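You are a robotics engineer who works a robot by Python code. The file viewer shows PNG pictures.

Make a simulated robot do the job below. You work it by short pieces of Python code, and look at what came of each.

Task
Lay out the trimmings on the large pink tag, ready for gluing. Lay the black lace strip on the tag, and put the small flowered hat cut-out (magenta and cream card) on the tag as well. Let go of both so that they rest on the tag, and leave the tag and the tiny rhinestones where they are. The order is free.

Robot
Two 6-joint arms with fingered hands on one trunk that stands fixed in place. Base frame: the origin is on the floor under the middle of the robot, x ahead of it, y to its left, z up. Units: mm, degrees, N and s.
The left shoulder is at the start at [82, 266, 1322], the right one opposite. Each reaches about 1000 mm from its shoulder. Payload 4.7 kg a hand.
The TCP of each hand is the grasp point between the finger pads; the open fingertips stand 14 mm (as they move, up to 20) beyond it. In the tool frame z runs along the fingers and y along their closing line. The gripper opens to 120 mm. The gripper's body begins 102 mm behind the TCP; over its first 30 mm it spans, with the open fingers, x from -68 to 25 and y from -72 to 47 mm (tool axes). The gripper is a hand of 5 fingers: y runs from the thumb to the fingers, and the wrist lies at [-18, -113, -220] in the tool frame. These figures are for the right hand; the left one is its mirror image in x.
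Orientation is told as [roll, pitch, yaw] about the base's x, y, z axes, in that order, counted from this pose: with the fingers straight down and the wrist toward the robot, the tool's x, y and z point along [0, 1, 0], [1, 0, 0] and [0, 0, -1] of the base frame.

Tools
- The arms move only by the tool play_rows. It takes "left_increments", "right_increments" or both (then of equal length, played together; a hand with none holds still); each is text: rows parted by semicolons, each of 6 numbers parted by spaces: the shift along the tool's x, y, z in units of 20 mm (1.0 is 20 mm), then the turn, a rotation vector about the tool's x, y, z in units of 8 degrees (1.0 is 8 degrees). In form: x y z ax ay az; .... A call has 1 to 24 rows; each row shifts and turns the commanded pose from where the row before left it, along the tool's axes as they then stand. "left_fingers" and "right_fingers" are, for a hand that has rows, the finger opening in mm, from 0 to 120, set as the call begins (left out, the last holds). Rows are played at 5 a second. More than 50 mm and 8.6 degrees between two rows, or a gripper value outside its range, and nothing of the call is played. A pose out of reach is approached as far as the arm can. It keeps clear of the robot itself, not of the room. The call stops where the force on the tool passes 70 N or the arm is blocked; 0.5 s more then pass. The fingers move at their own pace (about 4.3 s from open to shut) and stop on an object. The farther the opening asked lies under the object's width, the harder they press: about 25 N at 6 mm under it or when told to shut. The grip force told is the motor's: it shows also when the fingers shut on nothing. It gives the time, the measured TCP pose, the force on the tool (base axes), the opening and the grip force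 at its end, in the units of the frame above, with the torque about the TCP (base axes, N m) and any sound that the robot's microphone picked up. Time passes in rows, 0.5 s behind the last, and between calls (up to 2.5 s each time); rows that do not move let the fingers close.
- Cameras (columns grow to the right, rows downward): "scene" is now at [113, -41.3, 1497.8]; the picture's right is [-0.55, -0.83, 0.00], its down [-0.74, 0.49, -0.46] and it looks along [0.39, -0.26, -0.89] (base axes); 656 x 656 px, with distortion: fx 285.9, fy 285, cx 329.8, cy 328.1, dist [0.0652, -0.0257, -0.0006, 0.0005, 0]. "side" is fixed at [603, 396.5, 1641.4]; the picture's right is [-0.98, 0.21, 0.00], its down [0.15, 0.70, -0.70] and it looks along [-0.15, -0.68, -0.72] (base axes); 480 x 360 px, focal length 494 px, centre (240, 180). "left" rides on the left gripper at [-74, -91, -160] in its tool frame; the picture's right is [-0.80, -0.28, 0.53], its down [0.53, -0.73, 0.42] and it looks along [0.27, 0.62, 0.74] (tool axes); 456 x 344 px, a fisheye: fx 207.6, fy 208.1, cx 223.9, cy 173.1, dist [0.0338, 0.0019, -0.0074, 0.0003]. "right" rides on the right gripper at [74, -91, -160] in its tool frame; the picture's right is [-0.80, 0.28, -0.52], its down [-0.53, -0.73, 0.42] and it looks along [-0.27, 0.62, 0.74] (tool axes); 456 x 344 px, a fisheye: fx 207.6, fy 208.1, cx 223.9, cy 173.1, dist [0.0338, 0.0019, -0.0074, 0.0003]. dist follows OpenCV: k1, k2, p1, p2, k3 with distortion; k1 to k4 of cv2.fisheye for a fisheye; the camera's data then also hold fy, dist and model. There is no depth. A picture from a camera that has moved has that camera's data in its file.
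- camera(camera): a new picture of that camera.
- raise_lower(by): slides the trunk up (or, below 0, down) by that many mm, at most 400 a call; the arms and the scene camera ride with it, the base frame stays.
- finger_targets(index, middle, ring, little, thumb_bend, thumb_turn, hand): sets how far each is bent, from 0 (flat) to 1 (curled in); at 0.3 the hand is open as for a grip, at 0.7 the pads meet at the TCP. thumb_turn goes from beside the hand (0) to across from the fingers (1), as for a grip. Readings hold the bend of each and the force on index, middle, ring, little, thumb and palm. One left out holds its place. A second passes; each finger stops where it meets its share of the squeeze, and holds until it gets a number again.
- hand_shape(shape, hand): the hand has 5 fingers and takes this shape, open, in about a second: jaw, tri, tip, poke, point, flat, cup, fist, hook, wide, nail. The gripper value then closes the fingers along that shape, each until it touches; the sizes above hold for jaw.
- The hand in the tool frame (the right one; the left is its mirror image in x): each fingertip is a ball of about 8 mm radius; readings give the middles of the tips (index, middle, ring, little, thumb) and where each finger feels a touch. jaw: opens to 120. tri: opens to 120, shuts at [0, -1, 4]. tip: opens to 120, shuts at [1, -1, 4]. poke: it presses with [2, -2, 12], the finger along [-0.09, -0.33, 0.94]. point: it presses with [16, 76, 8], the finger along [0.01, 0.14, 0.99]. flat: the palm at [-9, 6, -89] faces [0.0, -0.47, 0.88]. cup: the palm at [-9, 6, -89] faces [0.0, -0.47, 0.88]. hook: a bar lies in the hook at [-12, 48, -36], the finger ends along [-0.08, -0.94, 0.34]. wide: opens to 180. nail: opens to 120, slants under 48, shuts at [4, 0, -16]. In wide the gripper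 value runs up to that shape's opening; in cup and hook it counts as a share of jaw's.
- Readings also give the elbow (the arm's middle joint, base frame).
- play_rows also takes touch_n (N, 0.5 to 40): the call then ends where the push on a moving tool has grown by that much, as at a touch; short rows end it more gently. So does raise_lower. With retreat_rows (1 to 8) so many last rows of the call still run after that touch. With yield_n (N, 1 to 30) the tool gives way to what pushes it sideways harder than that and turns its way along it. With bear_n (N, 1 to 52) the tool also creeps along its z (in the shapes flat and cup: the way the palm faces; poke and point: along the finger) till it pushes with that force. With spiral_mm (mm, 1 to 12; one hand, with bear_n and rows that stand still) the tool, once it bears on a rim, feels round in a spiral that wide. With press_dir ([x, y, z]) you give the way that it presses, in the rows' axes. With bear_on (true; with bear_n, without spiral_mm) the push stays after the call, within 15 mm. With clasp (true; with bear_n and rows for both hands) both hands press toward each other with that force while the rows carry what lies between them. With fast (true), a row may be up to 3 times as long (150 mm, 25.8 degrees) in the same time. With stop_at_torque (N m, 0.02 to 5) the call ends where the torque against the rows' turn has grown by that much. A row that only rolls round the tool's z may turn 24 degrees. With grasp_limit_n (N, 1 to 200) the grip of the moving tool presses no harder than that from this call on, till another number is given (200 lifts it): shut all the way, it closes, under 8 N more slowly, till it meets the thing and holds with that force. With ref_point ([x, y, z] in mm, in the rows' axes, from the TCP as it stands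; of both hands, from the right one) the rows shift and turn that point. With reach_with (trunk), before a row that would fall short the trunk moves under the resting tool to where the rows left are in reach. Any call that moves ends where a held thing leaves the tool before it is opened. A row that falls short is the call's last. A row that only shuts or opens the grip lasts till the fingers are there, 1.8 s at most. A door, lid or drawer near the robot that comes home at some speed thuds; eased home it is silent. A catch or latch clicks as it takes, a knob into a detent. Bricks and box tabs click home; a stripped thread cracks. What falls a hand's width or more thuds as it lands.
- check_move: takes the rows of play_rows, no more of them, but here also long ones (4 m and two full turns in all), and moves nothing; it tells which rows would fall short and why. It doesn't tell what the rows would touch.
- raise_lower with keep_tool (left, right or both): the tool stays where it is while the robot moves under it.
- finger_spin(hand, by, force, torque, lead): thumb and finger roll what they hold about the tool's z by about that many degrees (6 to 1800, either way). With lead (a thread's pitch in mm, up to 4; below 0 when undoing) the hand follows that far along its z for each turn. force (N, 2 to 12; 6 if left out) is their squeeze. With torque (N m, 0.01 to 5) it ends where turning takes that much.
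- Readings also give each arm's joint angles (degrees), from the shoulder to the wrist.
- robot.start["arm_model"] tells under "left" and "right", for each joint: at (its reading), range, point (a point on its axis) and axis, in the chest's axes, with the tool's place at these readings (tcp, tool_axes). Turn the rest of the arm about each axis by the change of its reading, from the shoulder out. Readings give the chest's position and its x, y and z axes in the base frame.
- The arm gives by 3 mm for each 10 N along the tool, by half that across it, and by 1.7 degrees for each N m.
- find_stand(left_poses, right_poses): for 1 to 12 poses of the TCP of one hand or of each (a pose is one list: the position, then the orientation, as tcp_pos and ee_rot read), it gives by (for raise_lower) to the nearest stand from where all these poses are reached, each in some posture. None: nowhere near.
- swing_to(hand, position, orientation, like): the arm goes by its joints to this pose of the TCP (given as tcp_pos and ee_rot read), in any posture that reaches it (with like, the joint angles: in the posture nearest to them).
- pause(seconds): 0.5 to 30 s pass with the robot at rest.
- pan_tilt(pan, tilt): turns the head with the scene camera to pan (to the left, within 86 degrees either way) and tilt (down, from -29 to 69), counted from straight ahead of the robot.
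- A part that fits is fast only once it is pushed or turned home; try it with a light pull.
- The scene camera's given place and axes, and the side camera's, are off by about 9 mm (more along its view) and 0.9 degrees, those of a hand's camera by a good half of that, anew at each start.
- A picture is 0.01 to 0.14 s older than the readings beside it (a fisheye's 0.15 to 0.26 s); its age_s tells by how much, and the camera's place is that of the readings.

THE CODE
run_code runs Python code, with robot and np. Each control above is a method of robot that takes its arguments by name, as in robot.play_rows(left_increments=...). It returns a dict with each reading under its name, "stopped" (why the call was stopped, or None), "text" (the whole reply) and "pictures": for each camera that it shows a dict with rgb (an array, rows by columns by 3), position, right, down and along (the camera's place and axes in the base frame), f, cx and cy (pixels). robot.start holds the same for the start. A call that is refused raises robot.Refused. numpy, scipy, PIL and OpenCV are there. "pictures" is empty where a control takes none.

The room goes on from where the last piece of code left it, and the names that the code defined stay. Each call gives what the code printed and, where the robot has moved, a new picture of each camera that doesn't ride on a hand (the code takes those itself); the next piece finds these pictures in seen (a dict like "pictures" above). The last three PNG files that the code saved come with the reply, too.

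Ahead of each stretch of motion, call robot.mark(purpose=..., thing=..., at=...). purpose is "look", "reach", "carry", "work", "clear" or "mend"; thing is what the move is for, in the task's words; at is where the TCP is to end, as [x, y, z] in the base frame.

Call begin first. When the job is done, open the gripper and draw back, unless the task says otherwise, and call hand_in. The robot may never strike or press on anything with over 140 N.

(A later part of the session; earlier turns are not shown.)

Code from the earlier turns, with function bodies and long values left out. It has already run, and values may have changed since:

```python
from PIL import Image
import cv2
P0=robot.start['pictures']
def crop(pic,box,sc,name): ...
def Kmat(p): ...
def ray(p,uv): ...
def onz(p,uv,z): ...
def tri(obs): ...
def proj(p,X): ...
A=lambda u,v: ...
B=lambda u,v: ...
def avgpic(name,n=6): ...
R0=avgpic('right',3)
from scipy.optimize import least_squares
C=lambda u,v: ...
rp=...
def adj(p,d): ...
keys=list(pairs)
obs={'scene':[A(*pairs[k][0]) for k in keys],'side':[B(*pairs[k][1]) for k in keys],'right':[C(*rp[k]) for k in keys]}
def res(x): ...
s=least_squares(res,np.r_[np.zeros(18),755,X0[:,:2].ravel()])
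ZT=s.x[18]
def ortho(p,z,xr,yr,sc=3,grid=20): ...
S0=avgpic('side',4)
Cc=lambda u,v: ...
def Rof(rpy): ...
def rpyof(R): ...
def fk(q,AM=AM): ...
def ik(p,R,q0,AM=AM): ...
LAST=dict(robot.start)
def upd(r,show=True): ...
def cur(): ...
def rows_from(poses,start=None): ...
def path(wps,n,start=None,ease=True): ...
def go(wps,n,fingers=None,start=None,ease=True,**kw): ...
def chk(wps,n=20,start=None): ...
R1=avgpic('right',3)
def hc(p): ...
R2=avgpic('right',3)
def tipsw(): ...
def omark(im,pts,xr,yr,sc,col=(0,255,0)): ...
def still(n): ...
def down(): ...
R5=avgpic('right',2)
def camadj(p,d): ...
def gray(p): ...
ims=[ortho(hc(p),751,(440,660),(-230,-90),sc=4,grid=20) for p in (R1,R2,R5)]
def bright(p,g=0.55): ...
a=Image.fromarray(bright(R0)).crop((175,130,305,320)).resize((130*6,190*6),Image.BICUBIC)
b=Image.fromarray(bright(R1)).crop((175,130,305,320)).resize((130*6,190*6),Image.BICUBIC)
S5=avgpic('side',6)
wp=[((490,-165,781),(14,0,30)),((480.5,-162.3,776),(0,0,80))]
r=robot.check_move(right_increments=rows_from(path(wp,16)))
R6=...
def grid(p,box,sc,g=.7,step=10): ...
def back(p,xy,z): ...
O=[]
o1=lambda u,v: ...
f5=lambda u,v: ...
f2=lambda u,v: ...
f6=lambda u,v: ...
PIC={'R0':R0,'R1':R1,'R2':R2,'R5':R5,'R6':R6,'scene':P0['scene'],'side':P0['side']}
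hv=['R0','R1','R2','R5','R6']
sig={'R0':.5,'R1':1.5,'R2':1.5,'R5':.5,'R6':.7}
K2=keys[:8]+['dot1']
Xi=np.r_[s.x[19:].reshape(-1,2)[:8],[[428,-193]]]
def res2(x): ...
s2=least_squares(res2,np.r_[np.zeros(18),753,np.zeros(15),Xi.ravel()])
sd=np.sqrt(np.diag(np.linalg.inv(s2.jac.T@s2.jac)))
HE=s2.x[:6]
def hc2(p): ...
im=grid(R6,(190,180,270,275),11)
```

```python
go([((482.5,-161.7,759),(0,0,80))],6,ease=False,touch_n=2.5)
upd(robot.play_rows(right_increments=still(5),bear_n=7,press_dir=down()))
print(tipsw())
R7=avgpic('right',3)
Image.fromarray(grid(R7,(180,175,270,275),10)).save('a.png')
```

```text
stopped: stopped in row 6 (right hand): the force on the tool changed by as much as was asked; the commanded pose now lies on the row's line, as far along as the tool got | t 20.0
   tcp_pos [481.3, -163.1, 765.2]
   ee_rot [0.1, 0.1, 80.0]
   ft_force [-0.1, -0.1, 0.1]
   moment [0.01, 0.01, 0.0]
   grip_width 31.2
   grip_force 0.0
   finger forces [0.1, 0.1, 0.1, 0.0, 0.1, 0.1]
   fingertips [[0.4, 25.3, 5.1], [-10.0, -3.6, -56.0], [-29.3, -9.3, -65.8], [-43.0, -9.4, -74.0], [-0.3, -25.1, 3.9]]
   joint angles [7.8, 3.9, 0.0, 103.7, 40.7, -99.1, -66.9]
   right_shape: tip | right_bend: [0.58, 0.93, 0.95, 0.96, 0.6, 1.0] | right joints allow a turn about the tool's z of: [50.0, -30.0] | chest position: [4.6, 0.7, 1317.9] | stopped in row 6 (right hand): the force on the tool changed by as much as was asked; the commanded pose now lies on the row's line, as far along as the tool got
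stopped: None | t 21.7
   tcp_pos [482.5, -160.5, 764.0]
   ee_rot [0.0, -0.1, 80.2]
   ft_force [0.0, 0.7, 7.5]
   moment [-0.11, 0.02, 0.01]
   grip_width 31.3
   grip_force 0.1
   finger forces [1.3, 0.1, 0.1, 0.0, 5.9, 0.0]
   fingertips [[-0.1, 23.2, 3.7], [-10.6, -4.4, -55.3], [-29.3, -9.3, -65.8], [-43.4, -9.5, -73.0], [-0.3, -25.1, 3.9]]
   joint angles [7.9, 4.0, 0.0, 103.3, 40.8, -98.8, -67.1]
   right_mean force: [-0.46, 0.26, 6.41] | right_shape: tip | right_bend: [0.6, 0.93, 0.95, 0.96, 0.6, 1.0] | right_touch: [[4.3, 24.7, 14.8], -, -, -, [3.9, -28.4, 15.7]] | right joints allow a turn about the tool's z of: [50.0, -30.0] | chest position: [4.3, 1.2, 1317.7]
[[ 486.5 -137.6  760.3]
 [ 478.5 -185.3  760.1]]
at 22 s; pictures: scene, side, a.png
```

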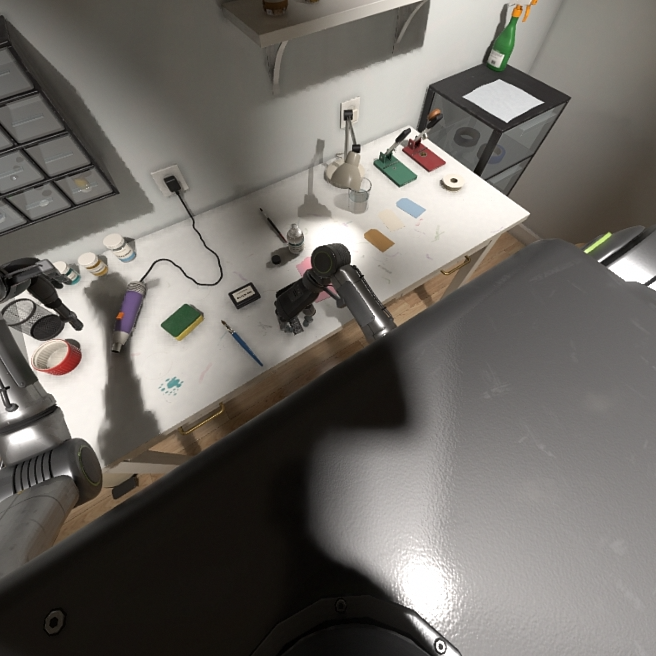

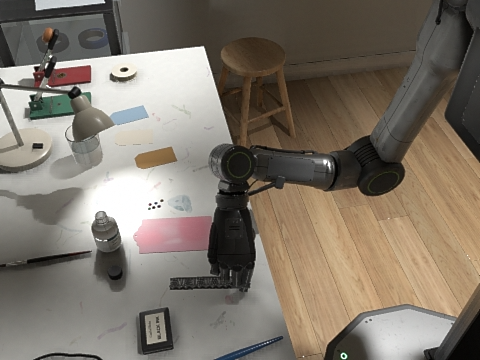

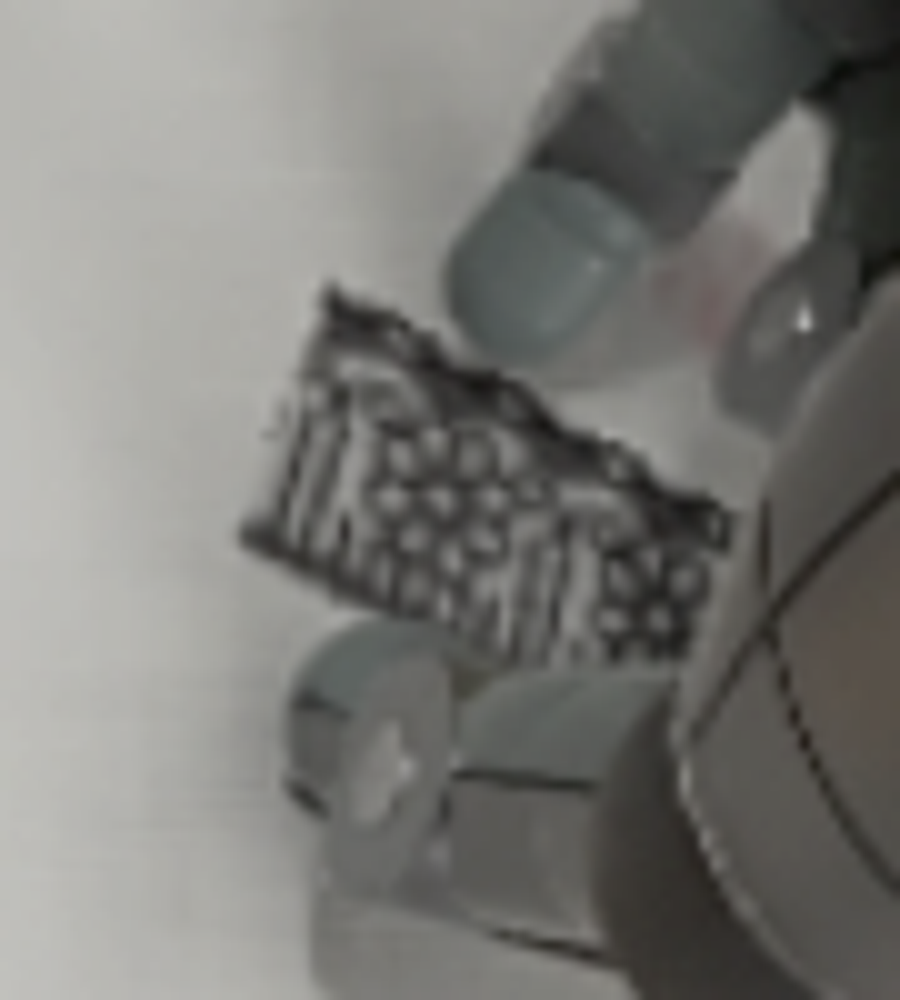

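```python
upd(robot.play_rows(right_increments=still(7),right_fingers=0,bear_n=5,press_dir=down(),grasp_limit_n=12))
print(tipsw())
R8=avgpic('right',3)
Image.fromarray(grid(R8,(170,165,330,295),7)).save('a.png')
Image.fromarray(grid(avgpic('side',2),(155,235,275,310),9)).save('b.png')
```

```text
stopped: None | t 24.7
   tcp_pos [482.4, -162.1, 766.1]
   ee_rot [-0.2, -0.1, 80.0]
   ft_force [0.4, -1.5, 7.2]
   moment [-0.03, 0.04, -0.03]
   grip_width 0.1
   grip_force 11.6
   finger forces [0.1, 0.0, 0.0, 0.0, 0.1, 0.0]
   fingertips [[2.0, 5.9, 5.4], [-10.3, -2.8, -68.9], [-29.8, -8.1, -76.5], [-42.7, -8.7, -82.1], [0.1, -6.0, 4.1]]
   joint angles [7.8, 4.0, 0.0, 103.6, 40.8, -98.7, -67.2]
   right_mean force: [-0.16, -0.52, 5.18] | right_shape: tip | right_bend: [0.69, 1.0, 1.0, 1.0, 0.7, 1.0] | right joints allow a turn about the tool's z of: [50.0, -30.0] | chest position: [4.4, 0.8, 1317.7]
[[ 481.5 -155.9  760.7]
 [ 481.3 -168.   762. ]]
at 25 s; pictures: scene, side, a.png, b.png
```

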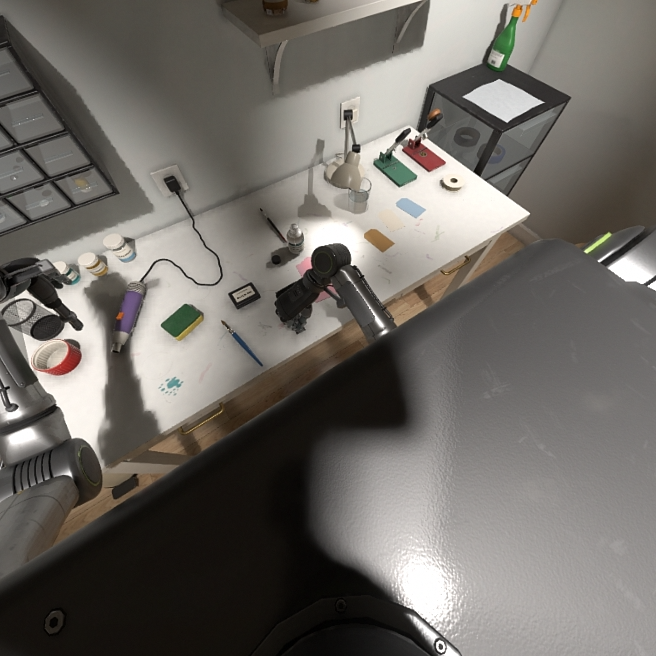

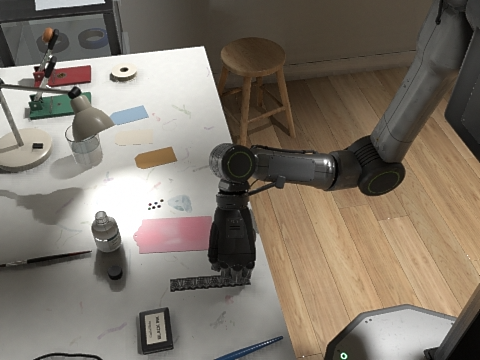

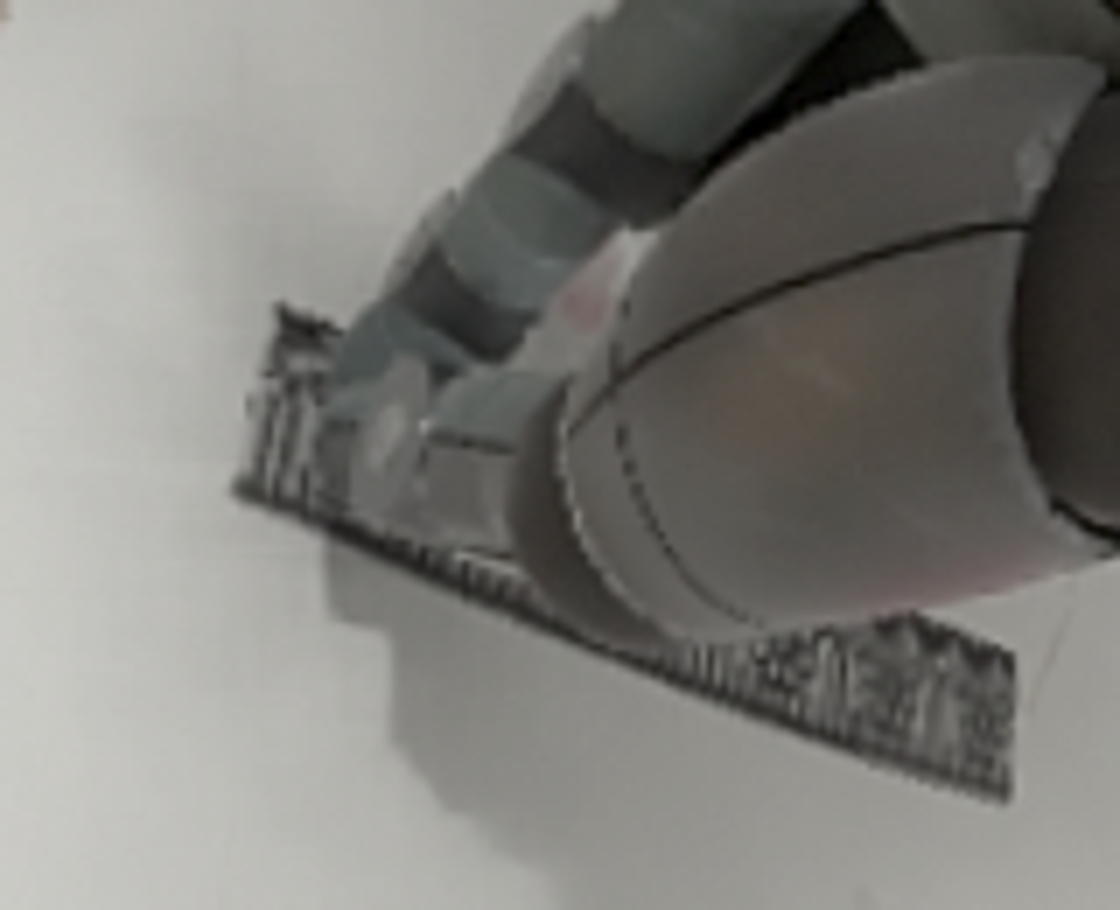

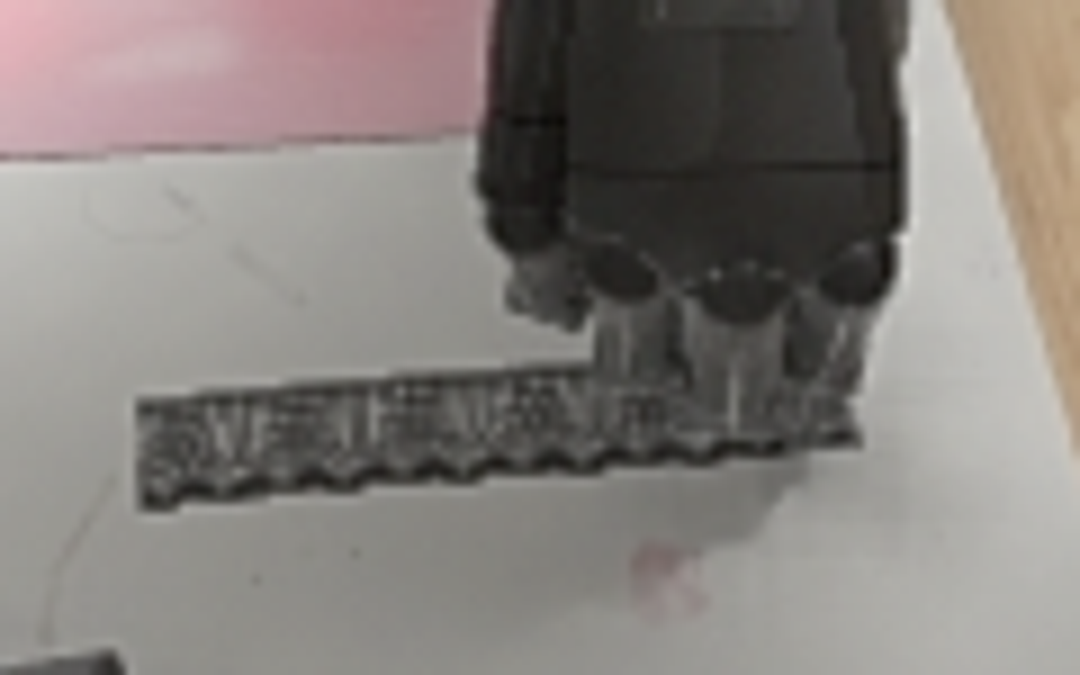

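```python
# refit with touched table height and fingertip silhouettes
tipobs=[(R6,np.array([484.9,-137.3,770.9]),np.array([190+(462+.5)/11-.5,180+(240+.5)/11-.5])),(R6,np.array([475.8,-187.3,772.1]),np.array([190+(298+.5)/11-.5,180+(735+.5)/11-.5]))]
def res3(x):
    out=list(res2(x))+[(x[18]-751)/0.8]
    for p,X,uv in tipobs: out+=list((proj(camadj(p,x[:6]),X)[0]-uv)/0.8)
    return np.array(out)
s3=least_squares(res3,s2.x);print(s3.cost,s3.x[:6].round(2).tolist(),s3.x[18]);print(s3.x[19:34].reshape(5,3))
for k,x in zip(K2,s3.x[34:].reshape(-1,2)):print(k,x)
HE=s3.x[:6];D2={'scene':s3.x[6:12],'side':s3.x[12:18]};PE=dict(zip(hv,s3.x[19:34].reshape(5,3)))
ZT=749.5
xr,yr=(410,560),(-210,-100)
cl=[adj(S0,D2['side']),adj(hc2(R1),np.r_[PE['R1'],0,0,0]),hc2(R5),hc2(R6),hc2(R7),hc2(R8)]
ims=[ortho(dict(c,rgb=bright(c,.7)),ZT,xr,yr,sc=5,grid=10) for c in cl]
Image.fromarray(np.hstack(ims[:3])).save('a.png');Image.fromarray(np.hstack(ims[3:])).save('b.png')
Image.fromarray(grid(R8,(195,190,250,255),16)).save('c.png')
```

```text
23.700274268097697 [-0.99, -3.09, 7.08, 0.07, -0.36, -0.11] 751.5792989664274
[[-0.1  0.1  0.1]
 [-0.4  0.9 -1.3]
 [-0.2 -1.   0.9]
 [ 0.1 -0.  -0.5]
 [ 0.1 -0.2  0.3]]
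tag near R [ 518.2 -349. ]
tag near L [ 531.2 -253.4]
tag far L [ 691.5 -276.2]
tag far R [ 677.6 -370.6]
lace far L [ 635.2 -170.1]
lace far R [ 631.4 -198.8]
lace near R [ 466.5 -171.5]
lace near L [ 470.4 -142.4]
dot1 [ 431.7 -192.3]
at 25 s; pictures: a.png, b.png, c.png
```

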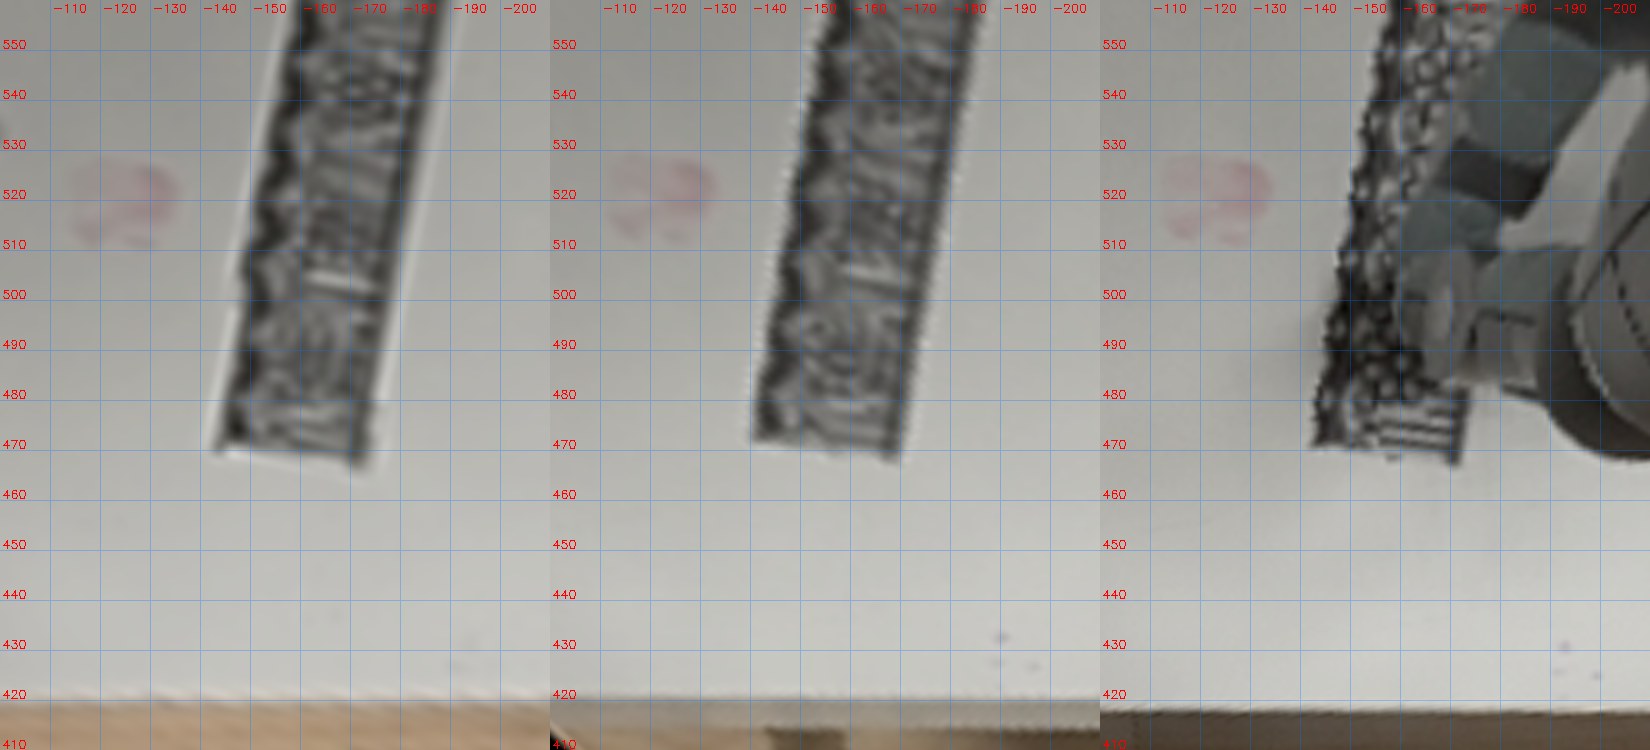

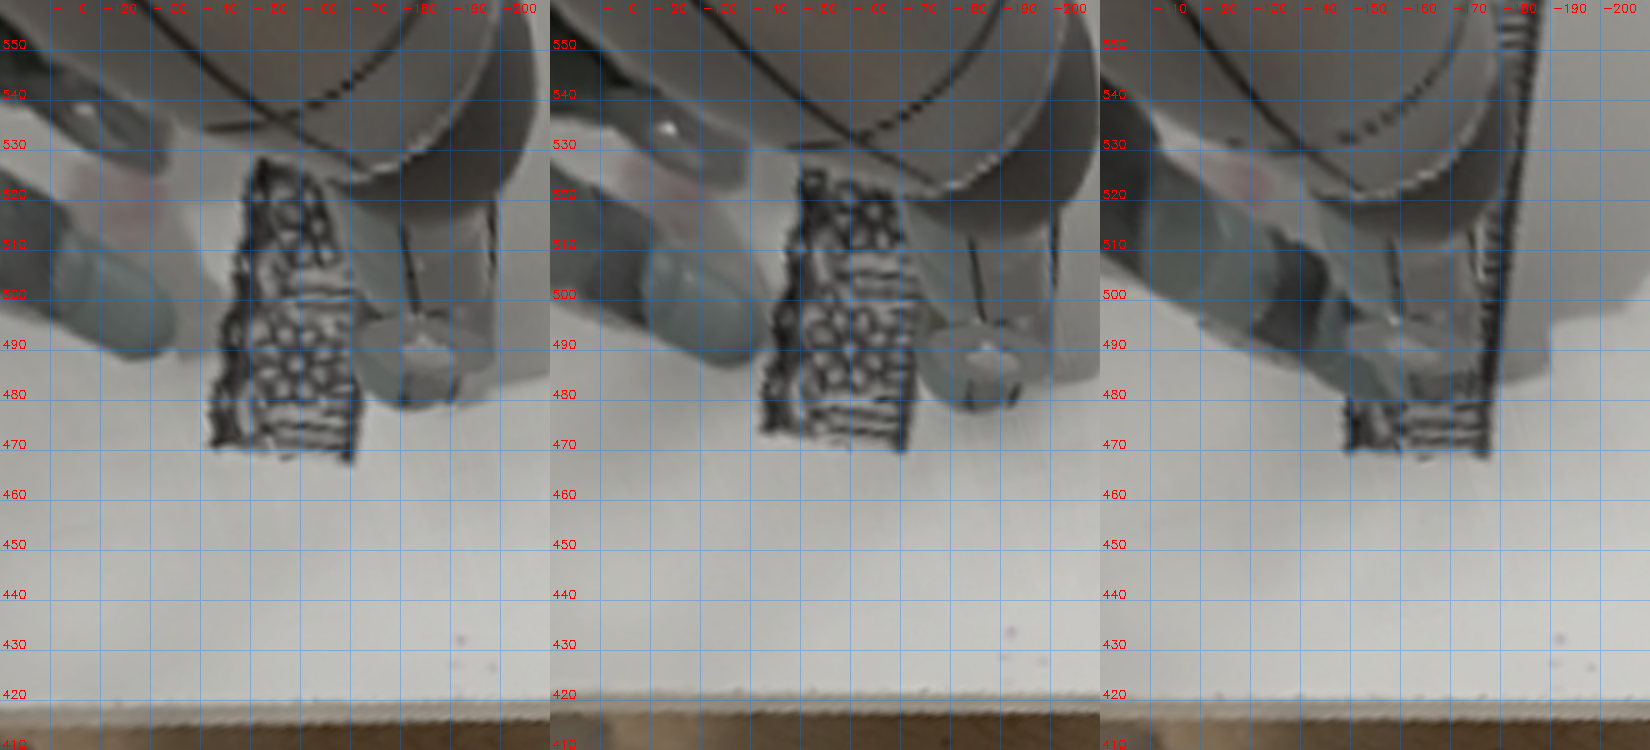

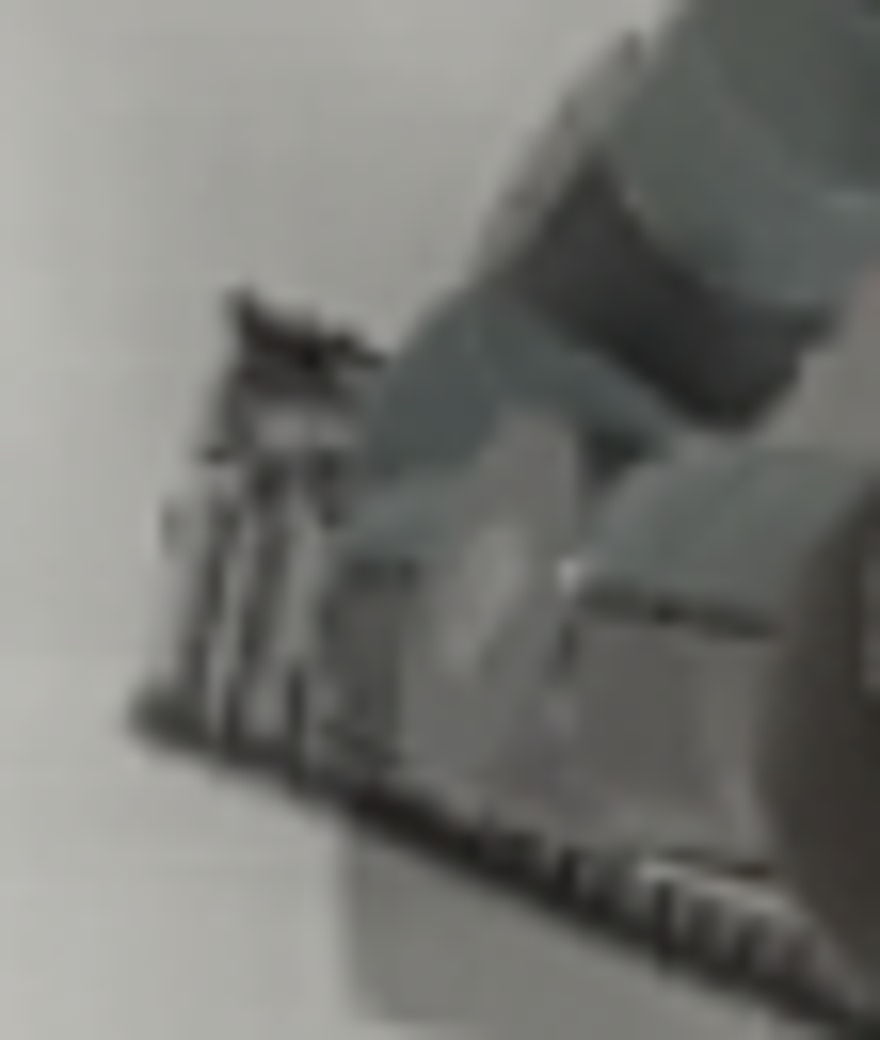

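```python
xr,yr=(400,720),(-440,-100)
Image.fromarray(ortho(adj(avgpic('side',3),D2['side']),ZT+.5,xr,yr,sc=3)).save('a.png')
IO=np.array([0.3,64.4,4.9])
def tcp_for(I,o,off=IO): return np.array(I,float)-Rof(o)@off
def ok(p,o):
    r=robot.find_stand(right_poses=[[float(v) for v in list(p)+list(o)]]);return r.get('by')
q0=LAST['right_joint angles']
print('drag start / end')
for yaw in (0,10,20,30):
    for roll in (0,10,20):
        o=(roll,-28,yaw);a=tcp_for((508,-165,757.5),o);b=tcp_for((432,-200,757.5),o)
        print(o,ok(a,o),ok(b,o),ik(b,Rof(o),[-20,10,0,115,50,-40,-20])[0])
print('pinch')
for y in (-160,-200,-240):
  for pitch in (-50,-70):
    print(y,pitch,[((roll,yaw),ok((408,y,755),(roll,pitch,yaw))) for yaw in (-6,10) for roll in (0,10,20,30)])
print('place')
for pitch in (-20,-35,-50):
    print(pitch,[(roll,ok((540,-278,772),(roll,pitch,-8))) for roll in (0,10,20,30)])
```

```text
drag start / end
(0, -28, 0) None None [-37.2 -16.9   0.  115.   37.3 -22.4 -53.7]
(10, -28, 0) None 100.0 [-35.   -9.2   0.  114.4  47.3 -26.7 -49.1]
(20, -28, 0) 0.0 0.0 [-32.7  -2.1   0.  111.8  61.3 -29.5 -49.2]
(0, -28, 10) None 100.0 [-34.5  -8.1   0.  115.3  45.3 -28.5 -56.1]
(10, -28, 10) 0.0 0.0 [-31.9  -0.8   0.  113.6  55.8 -32.4 -52.2]
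(20, -28, 10) 0.0 0.0 [-29.3   5.4   0.  110.   69.3 -35.6 -52.6]
(0, -28, 20) 0.0 0.0 [-31.3   0.3   0.  114.3  54.4 -34.  -59.6]
(10, -28, 20) 0.0 0.0 [-28.4   6.6   0.  111.6  64.9 -38.1 -56.6]
(20, -28, 20) 0.0 0.0 [-25.3  11.8   0.  107.1  77.2 -42.3 -56.8]
(0, -28, 30) 0.0 0.0 [-27.7   7.6   0.  112.2  63.8 -39.5 -64.5]
(10, -28, 30) 0.0 0.0 [-24.4  12.9   0.  108.5  73.5 -44.5 -61.8]
(20, -28, 30) 0.0 0.0 [-20.8  16.9   0.  103.1  83.9 -49.9 -61.4]
pinch
-160 -50 [((0, -6), None), ((10, -6), None), ((20, -6), 100.0), ((30, -6), 0.0), ((0, 10), None), ((10, 10), 100.0), ((20, 10), 0.0), ((30, 10), 0.0)]
-160 -70 [((0, -6), None), ((10, -6), 100.0), ((20, -6), 100.0), ((30, -6), -100.0), ((0, 10), 100.0), ((10, 10), 0.0), ((20, 10), -100.0), ((30, 10), -100.0)]
-200 -50 [((0, -6), None), ((10, -6), None), ((20, -6), 0.0), ((30, -6), 0.0), ((0, 10), 100.0), ((10, 10), 0.0), ((20, 10), 0.0), ((30, 10), 0.0)]
-200 -70 [((0, -6), 100.0), ((10, -6), 100.0), ((20, -6), 0.0), ((30, -6), -100.0), ((0, 10), 0.0), ((10, 10), 0.0), ((20, 10), -100.0), ((30, 10), -100.0)]
-240 -50 [((0, -6), None), ((10, -6), 0.0), ((20, -6), 0.0), ((30, -6), 0.0), ((0, 10), 0.0), ((10, 10), 0.0), ((20, 10), 0.0), ((30, 10), 0.0)]
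-240 -70 [((0, -6), 100.0), ((10, -6), 0.0), ((20, -6), 0.0), ((30, -6), -100.0), ((0, 10), 0.0), ((10, 10), 0.0), ((20, 10), -100.0), ((30, 10), -100.0)]
place
-20 [(0, 0.0), (10, 0.0), (20, 0.0), (30, 0.0)]
-35 [(0, 0.0), (10, 0.0), (20, 0.0), (30, 0.0)]
-50 [(0, 0.0), (10, 0.0), (20, 0.0), (30, 0.0)]
at 25 s; pictures: scene, side, a.png
```

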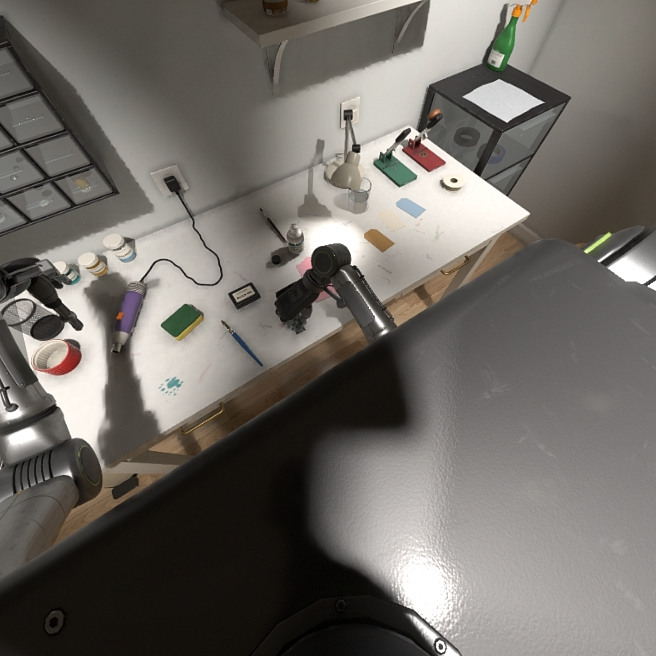

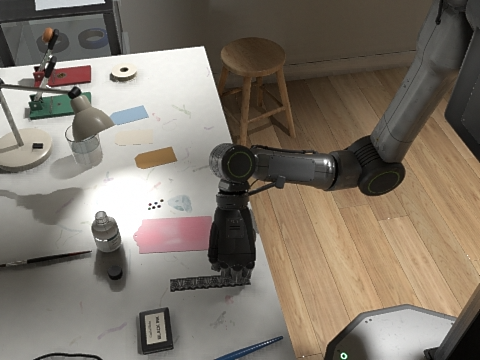

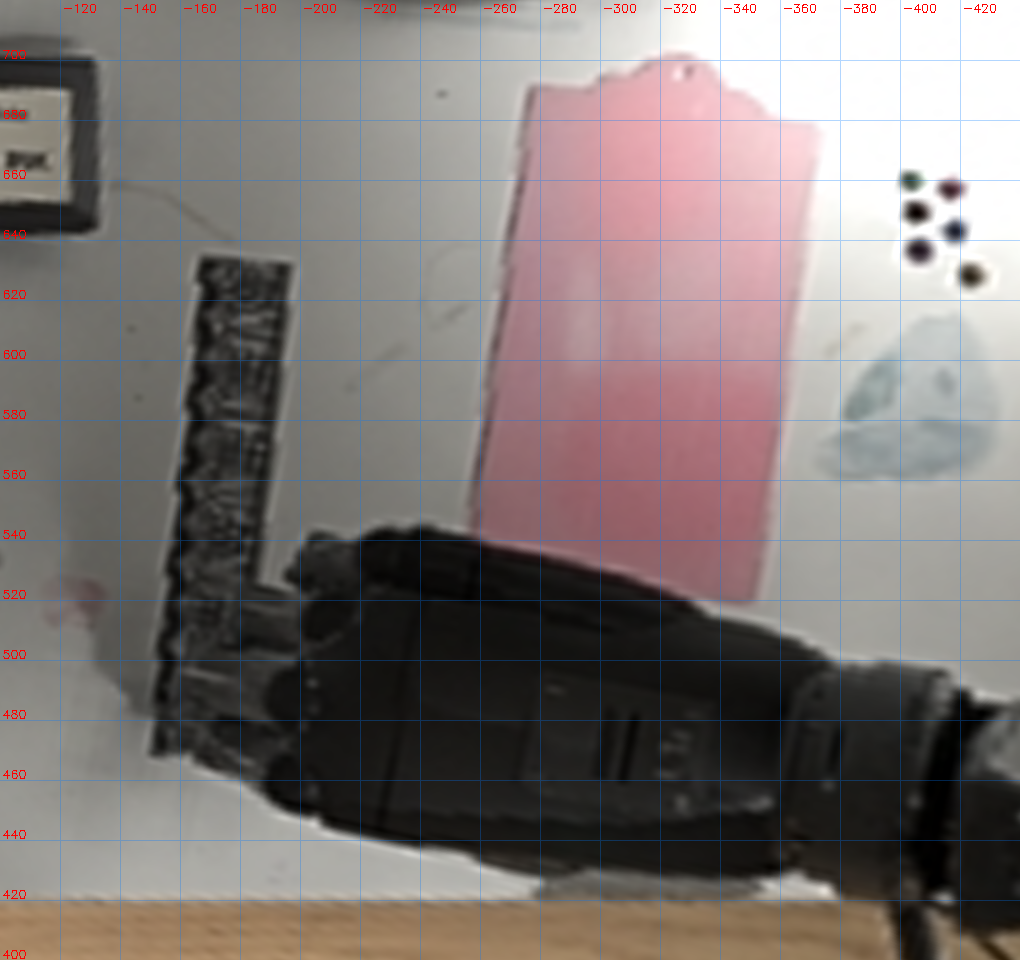

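```python
XE=419.5
def clear_table(P):
    dx=XE-P[...,0];dz=P[...,2]-ZT
    return np.where((dx>0)&(dz>0),np.hypot(dx,dz),np.maximum(dx,dz))
def handpts(op):
    h=op/2+8.7;k=op/116
    return np.array([[0,h-2*k,4.9,8],[0,-h-2*k,3,11],[0,-24-35*k,-20,11],[0,-42-10*k,-58,16],[-11,5+7*k,-45+7*k,9],[-11,-4,-60+9*k,9],[-31,2,-50,9],[-47,0,-55,9],[74,-91,-160,28],[-18,-113,-220,50]])
def clr(poses,op0,op1):
    out=[]
    for i,(p,R) in enumerate(poses):
        m=[]
        for rate in (20,28,45):
            op=op0+np.sign(op1-op0)*min(abs(op1-op0),rate*.2*(i+1));H=handpts(op)
            m.append((clear_table(H[:,:3]@R.T+p)-H[:,3]).min())
        out.append(round(float(min(m))))
    return out
oD=(10,-28,15)
wp=[((479,-165,784),(2,-2,73)),((452,-181,781),(8,-14,30)),(tcp_for((508,-167.3,769),oD),oD)]
print(wp[-1]);c=clr(path(wp,18),0,116);print(c)
r=robot.check_move(right_increments=rows_from(path(wp,18)));print(r['text'])
if 'every row' in r['text'] and min(c[2:])>5:
    robot.mark(purpose='reach',thing='black lace strip',at=[float(v) for v in tcp_for((508,-167.3,758),oD)])
    go(wp,18,fingers=116)
    print(tipsw())
    R9=avgpic('right',3)
    Image.fromarray(grid(R9,(120,70,340,330),4)).save('a.png')
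    xr,yr=(380,660),(-280,-80)
    Image.fromarray(omark(ortho(hc2(R9),ZT+.5,xr,yr,sc=4),tipsw(),xr,yr,4)).save('b.png')
```

```text
(array([ 451.2, -183.7,  743. ]), (10, -28, 15))
[8, 15, 20, 19, 18, 17, 15, 13, 10, 8, 9, 8, 3, -5, -10, -8, -6, -5]
every row is in reach
right fingertips at the last pose, as now bent (base frame): [[458.0, -180.0, 738.0], [424.0, -214.0, 796.0], [424.0, -236.0, 798.0], [426.0, -250.0, 801.0], [448.0, -184.0, 733.0]]
at 25 s; pictures: scene, side
```

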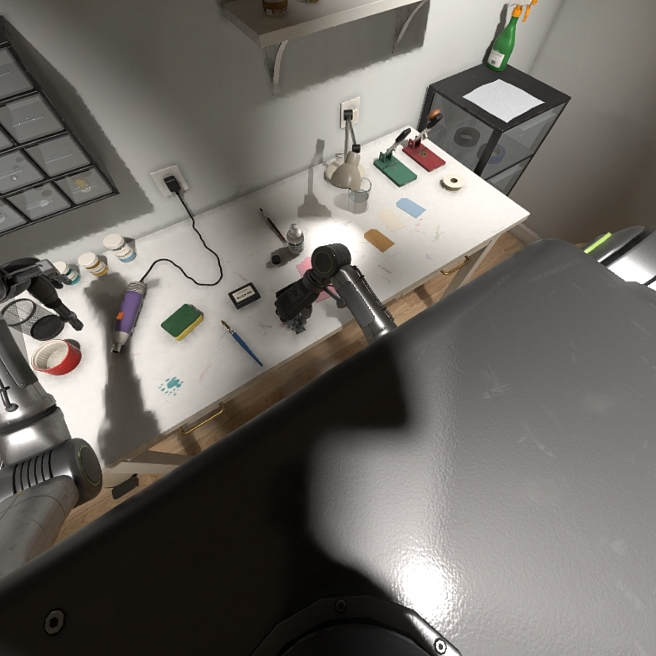

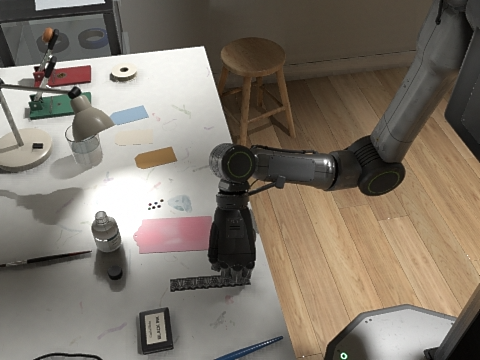

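```python
wp=[((479,-165,785),(2,-2,73)),((452,-181,785),(8,-15,28)),(tcp_for((508,-167.3,776),oD),oD)]
c=clr(path(wp,21),0,116);print(c)
r=robot.check_move(right_increments=rows_from(path(wp,21)));print(r['text'])
def clr(poses,op0,op1,rates=(26,45)):
    out=[]
    for i,(p,R) in enumerate(poses):
        m=[]
        for rate in rates:
            op=op0+np.sign(op1-op0)*min(abs(op1-op0),rate*.2*(i+1));H=handpts(op)
            m.append((clear_table(H[:,:3]@R.T+p)-H[:,3]).min())
        out.append(round(float(min(m))))
    return out
c=clr(path(wp,21),0,116);print(c)
if 'every row' in r['text'] and min(c[2:])>5:
    robot.mark(purpose='reach',thing='black lace strip',at=[float(v) for v in tcp_for((508,-167.3,758),oD)])
    go(wp,21,fingers=116)
    print(tipsw())
    R9=avgpic('right',3)
    Image.fromarray(grid(R9,(120,70,340,330),4)).save('a.png')
    xr,yr=(380,660),(-280,-80)
    Image.fromarray(omark(ortho(hc2(R9),ZT+.5,xr,yr,sc=4),tipsw(),xr,yr,4)).save('b.png')
```

```text
[7, 14, 20, 20, 20, 18, 17, 16, 14, 12, 10, 12, 11, 11, 10, 4, -4, -4, -3, -1, 1]
every row is in reach
right fingertips at the last pose, as now bent (base frame): [[457.0, -179.0, 745.0], [424.0, -214.0, 803.0], [423.0, -236.0, 805.0], [425.0, -250.0, 808.0], [447.0, -184.0, 740.0]]
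[7, 14, 20, 20, 20, 18, 17, 16, 14, 12, 10, 12, 11, 11, 10, 5, 3, 6, 8, 10, 12]
at 25 s; pictures: scene, side
```

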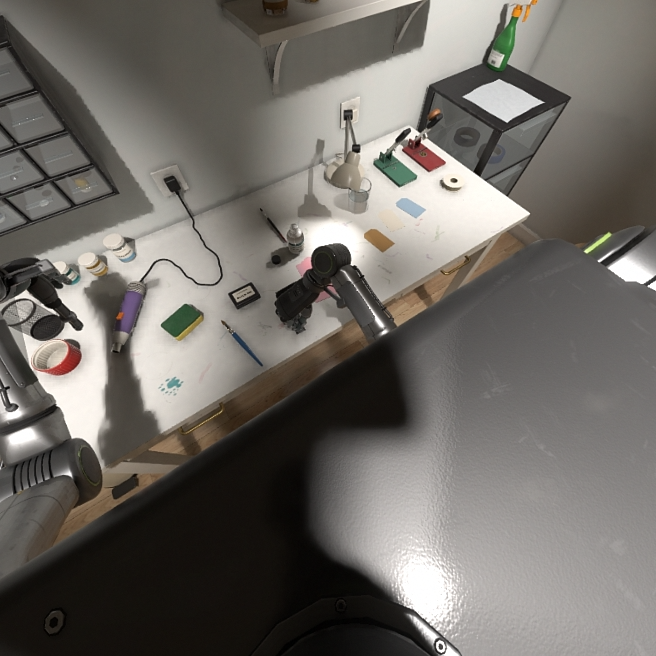

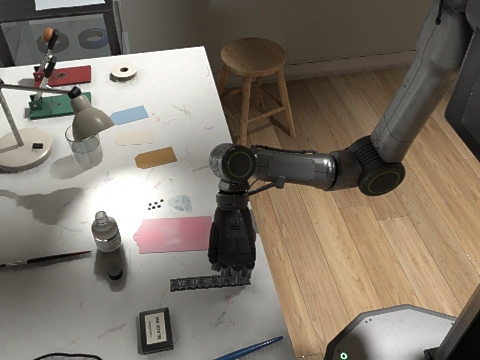

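```python
wp=[((479,-165,785),(2,-2,73)),((448,-181,786),(8,-15,28)),(tcp_for((506,-167.1,779),oD),oD)]
r=robot.check_move(right_increments=rows_from(path(wp,21)));print(r['text'])
c=clr(path(wp,21),0,116);print(c)
if 'every row' in r['text'] and min(c[2:])>=5:
    robot.mark(purpose='reach',thing='black lace strip',at=[float(v) for v in tcp_for((508,-167.3,758),oD)])
    go(wp,21,fingers=116)
    print(tipsw())
    R9=avgpic('right',3)
    Image.fromarray(grid(R9,(120,70,340,330),4)).save('a.png')
    xr,yr=(380,660),(-280,-80)
    Image.fromarray(omark(ortho(hc2(R9),ZT+.5,xr,yr,sc=4),tipsw(),xr,yr,4)).save('b.png')
```

```text
every row is in reach
right fingertips at the last pose, as now bent (base frame): [[456.0, -179.0, 748.0], [423.0, -214.0, 807.0], [422.0, -236.0, 808.0], [424.0, -250.0, 811.0], [446.0, -184.0, 743.0]]
[7, 14, 19, 20, 20, 19, 18, 16, 15, 13, 12, 14, 13, 13, 13, 9, 7, 8, 10, 12, 14]
stopped: None | t 29.4
   tcp_pos [449.8, -184.9, 748.6]
   ee_rot [9.8, -28.0, 15.4]
   ft_force [-0.3, 0.7, 0.5]
   moment [-0.03, -0.04, 0.0]
   grip_width 109.6
   grip_force 0.1
   finger forces [0.0, 0.0, 0.0, 0.1, 0.0, 0.0]
   fingertips [[0.4, 66.0, 4.5], [-9.9, -5.1, -56.4], [-29.4, -8.7, -65.6], [-43.6, -10.1, -72.6], [-0.1, -67.7, 3.4]]
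   joint angles [-21.4, -1.0, 0.0, 112.2, 46.9, -39.5, -43.5]
   right_shape: tip | right_bend: [0.31, 0.93, 0.95, 0.96, 0.34, 0.98] | right joints allow a turn about the tool's z of: [10.0, -130.0] | chest position: [3.8, 0.9, 1317.7]
[[ 507.7 -167.8  775.7]
 [ 393.6 -199.9  713.8]]
at 30 s; pictures: scene, side, a.png, b.png
```

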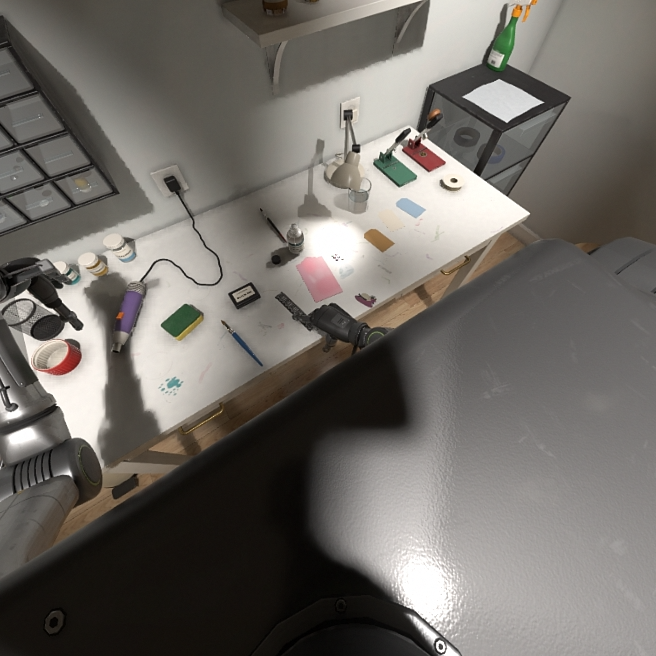

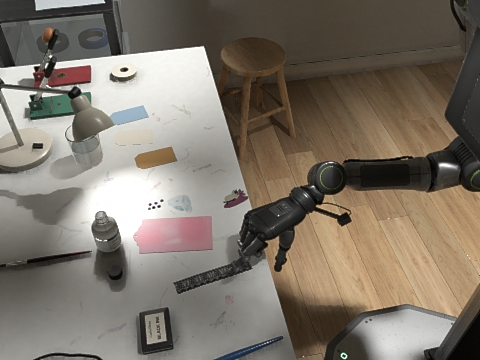

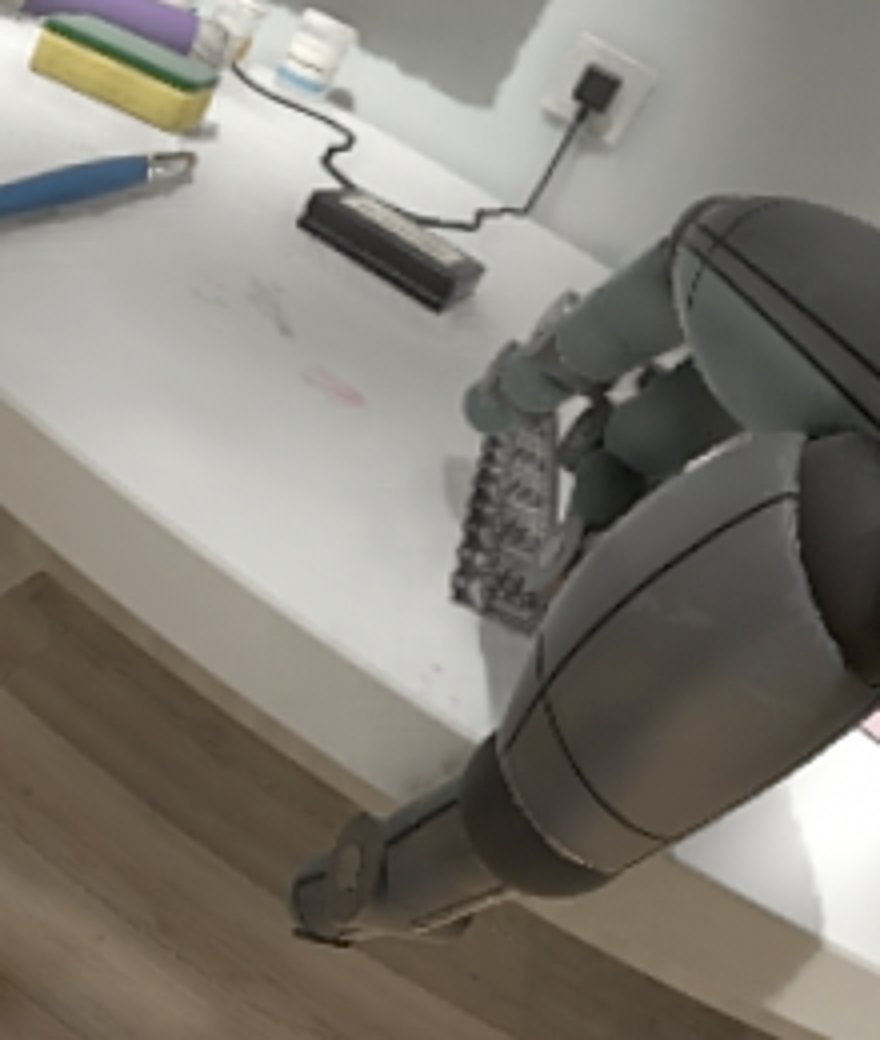

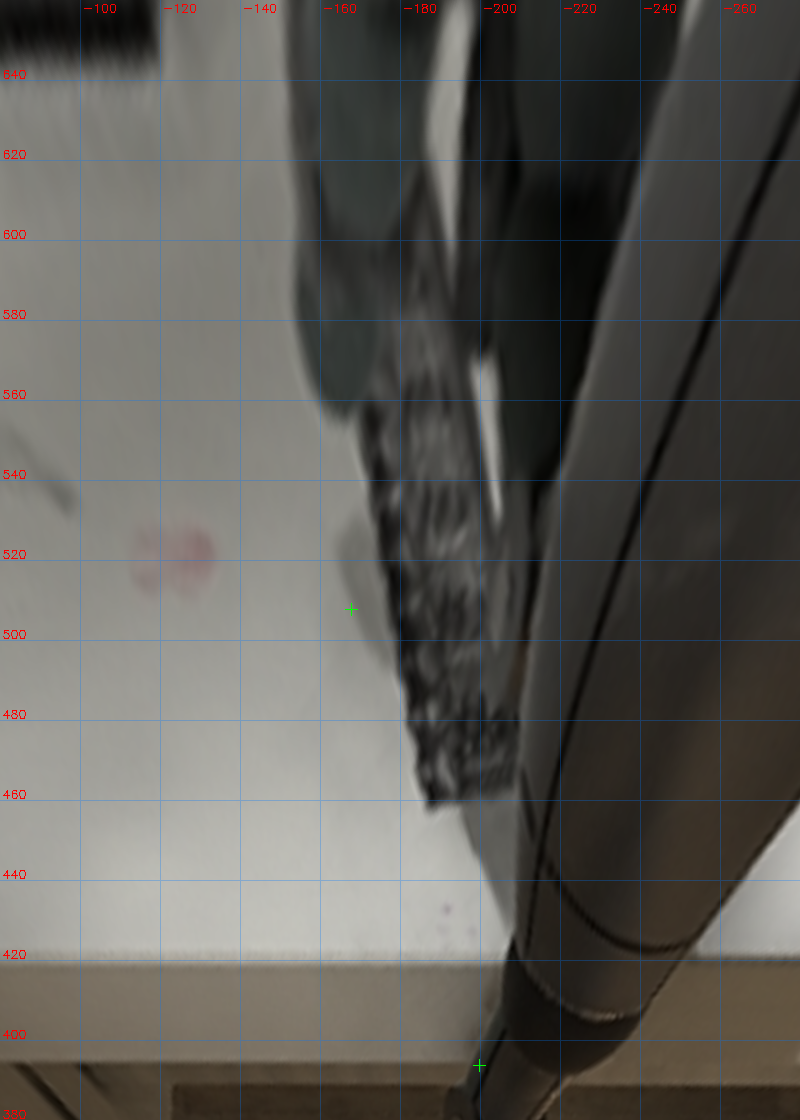

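```python
xr,yr=(400,720),(-380,-100)
S9=avgpic('side',3);E9=avgpic('scene',3)
Image.fromarray(np.hstack([ortho(adj(S9,D2['side']),ZT+.5,xr,yr,sc=3),ortho(adj(E9,D2['scene']),ZT+.5,xr,yr,sc=3)])).save('a.png')
Image.fromarray(grid(S9,(165,200,305,305),9)).save('b.png')
R9b=avgpic('right',3);print(R9['position'],R9b['position'])
Image.fromarray(grid(R9b,(180,130,310,320),6)).save('c.png')
```

```text
[ 285.5 -181.9  856.8] [ 285.5 -181.9  856.9]
at 34 s; pictures: a.png, b.png, c.png
```

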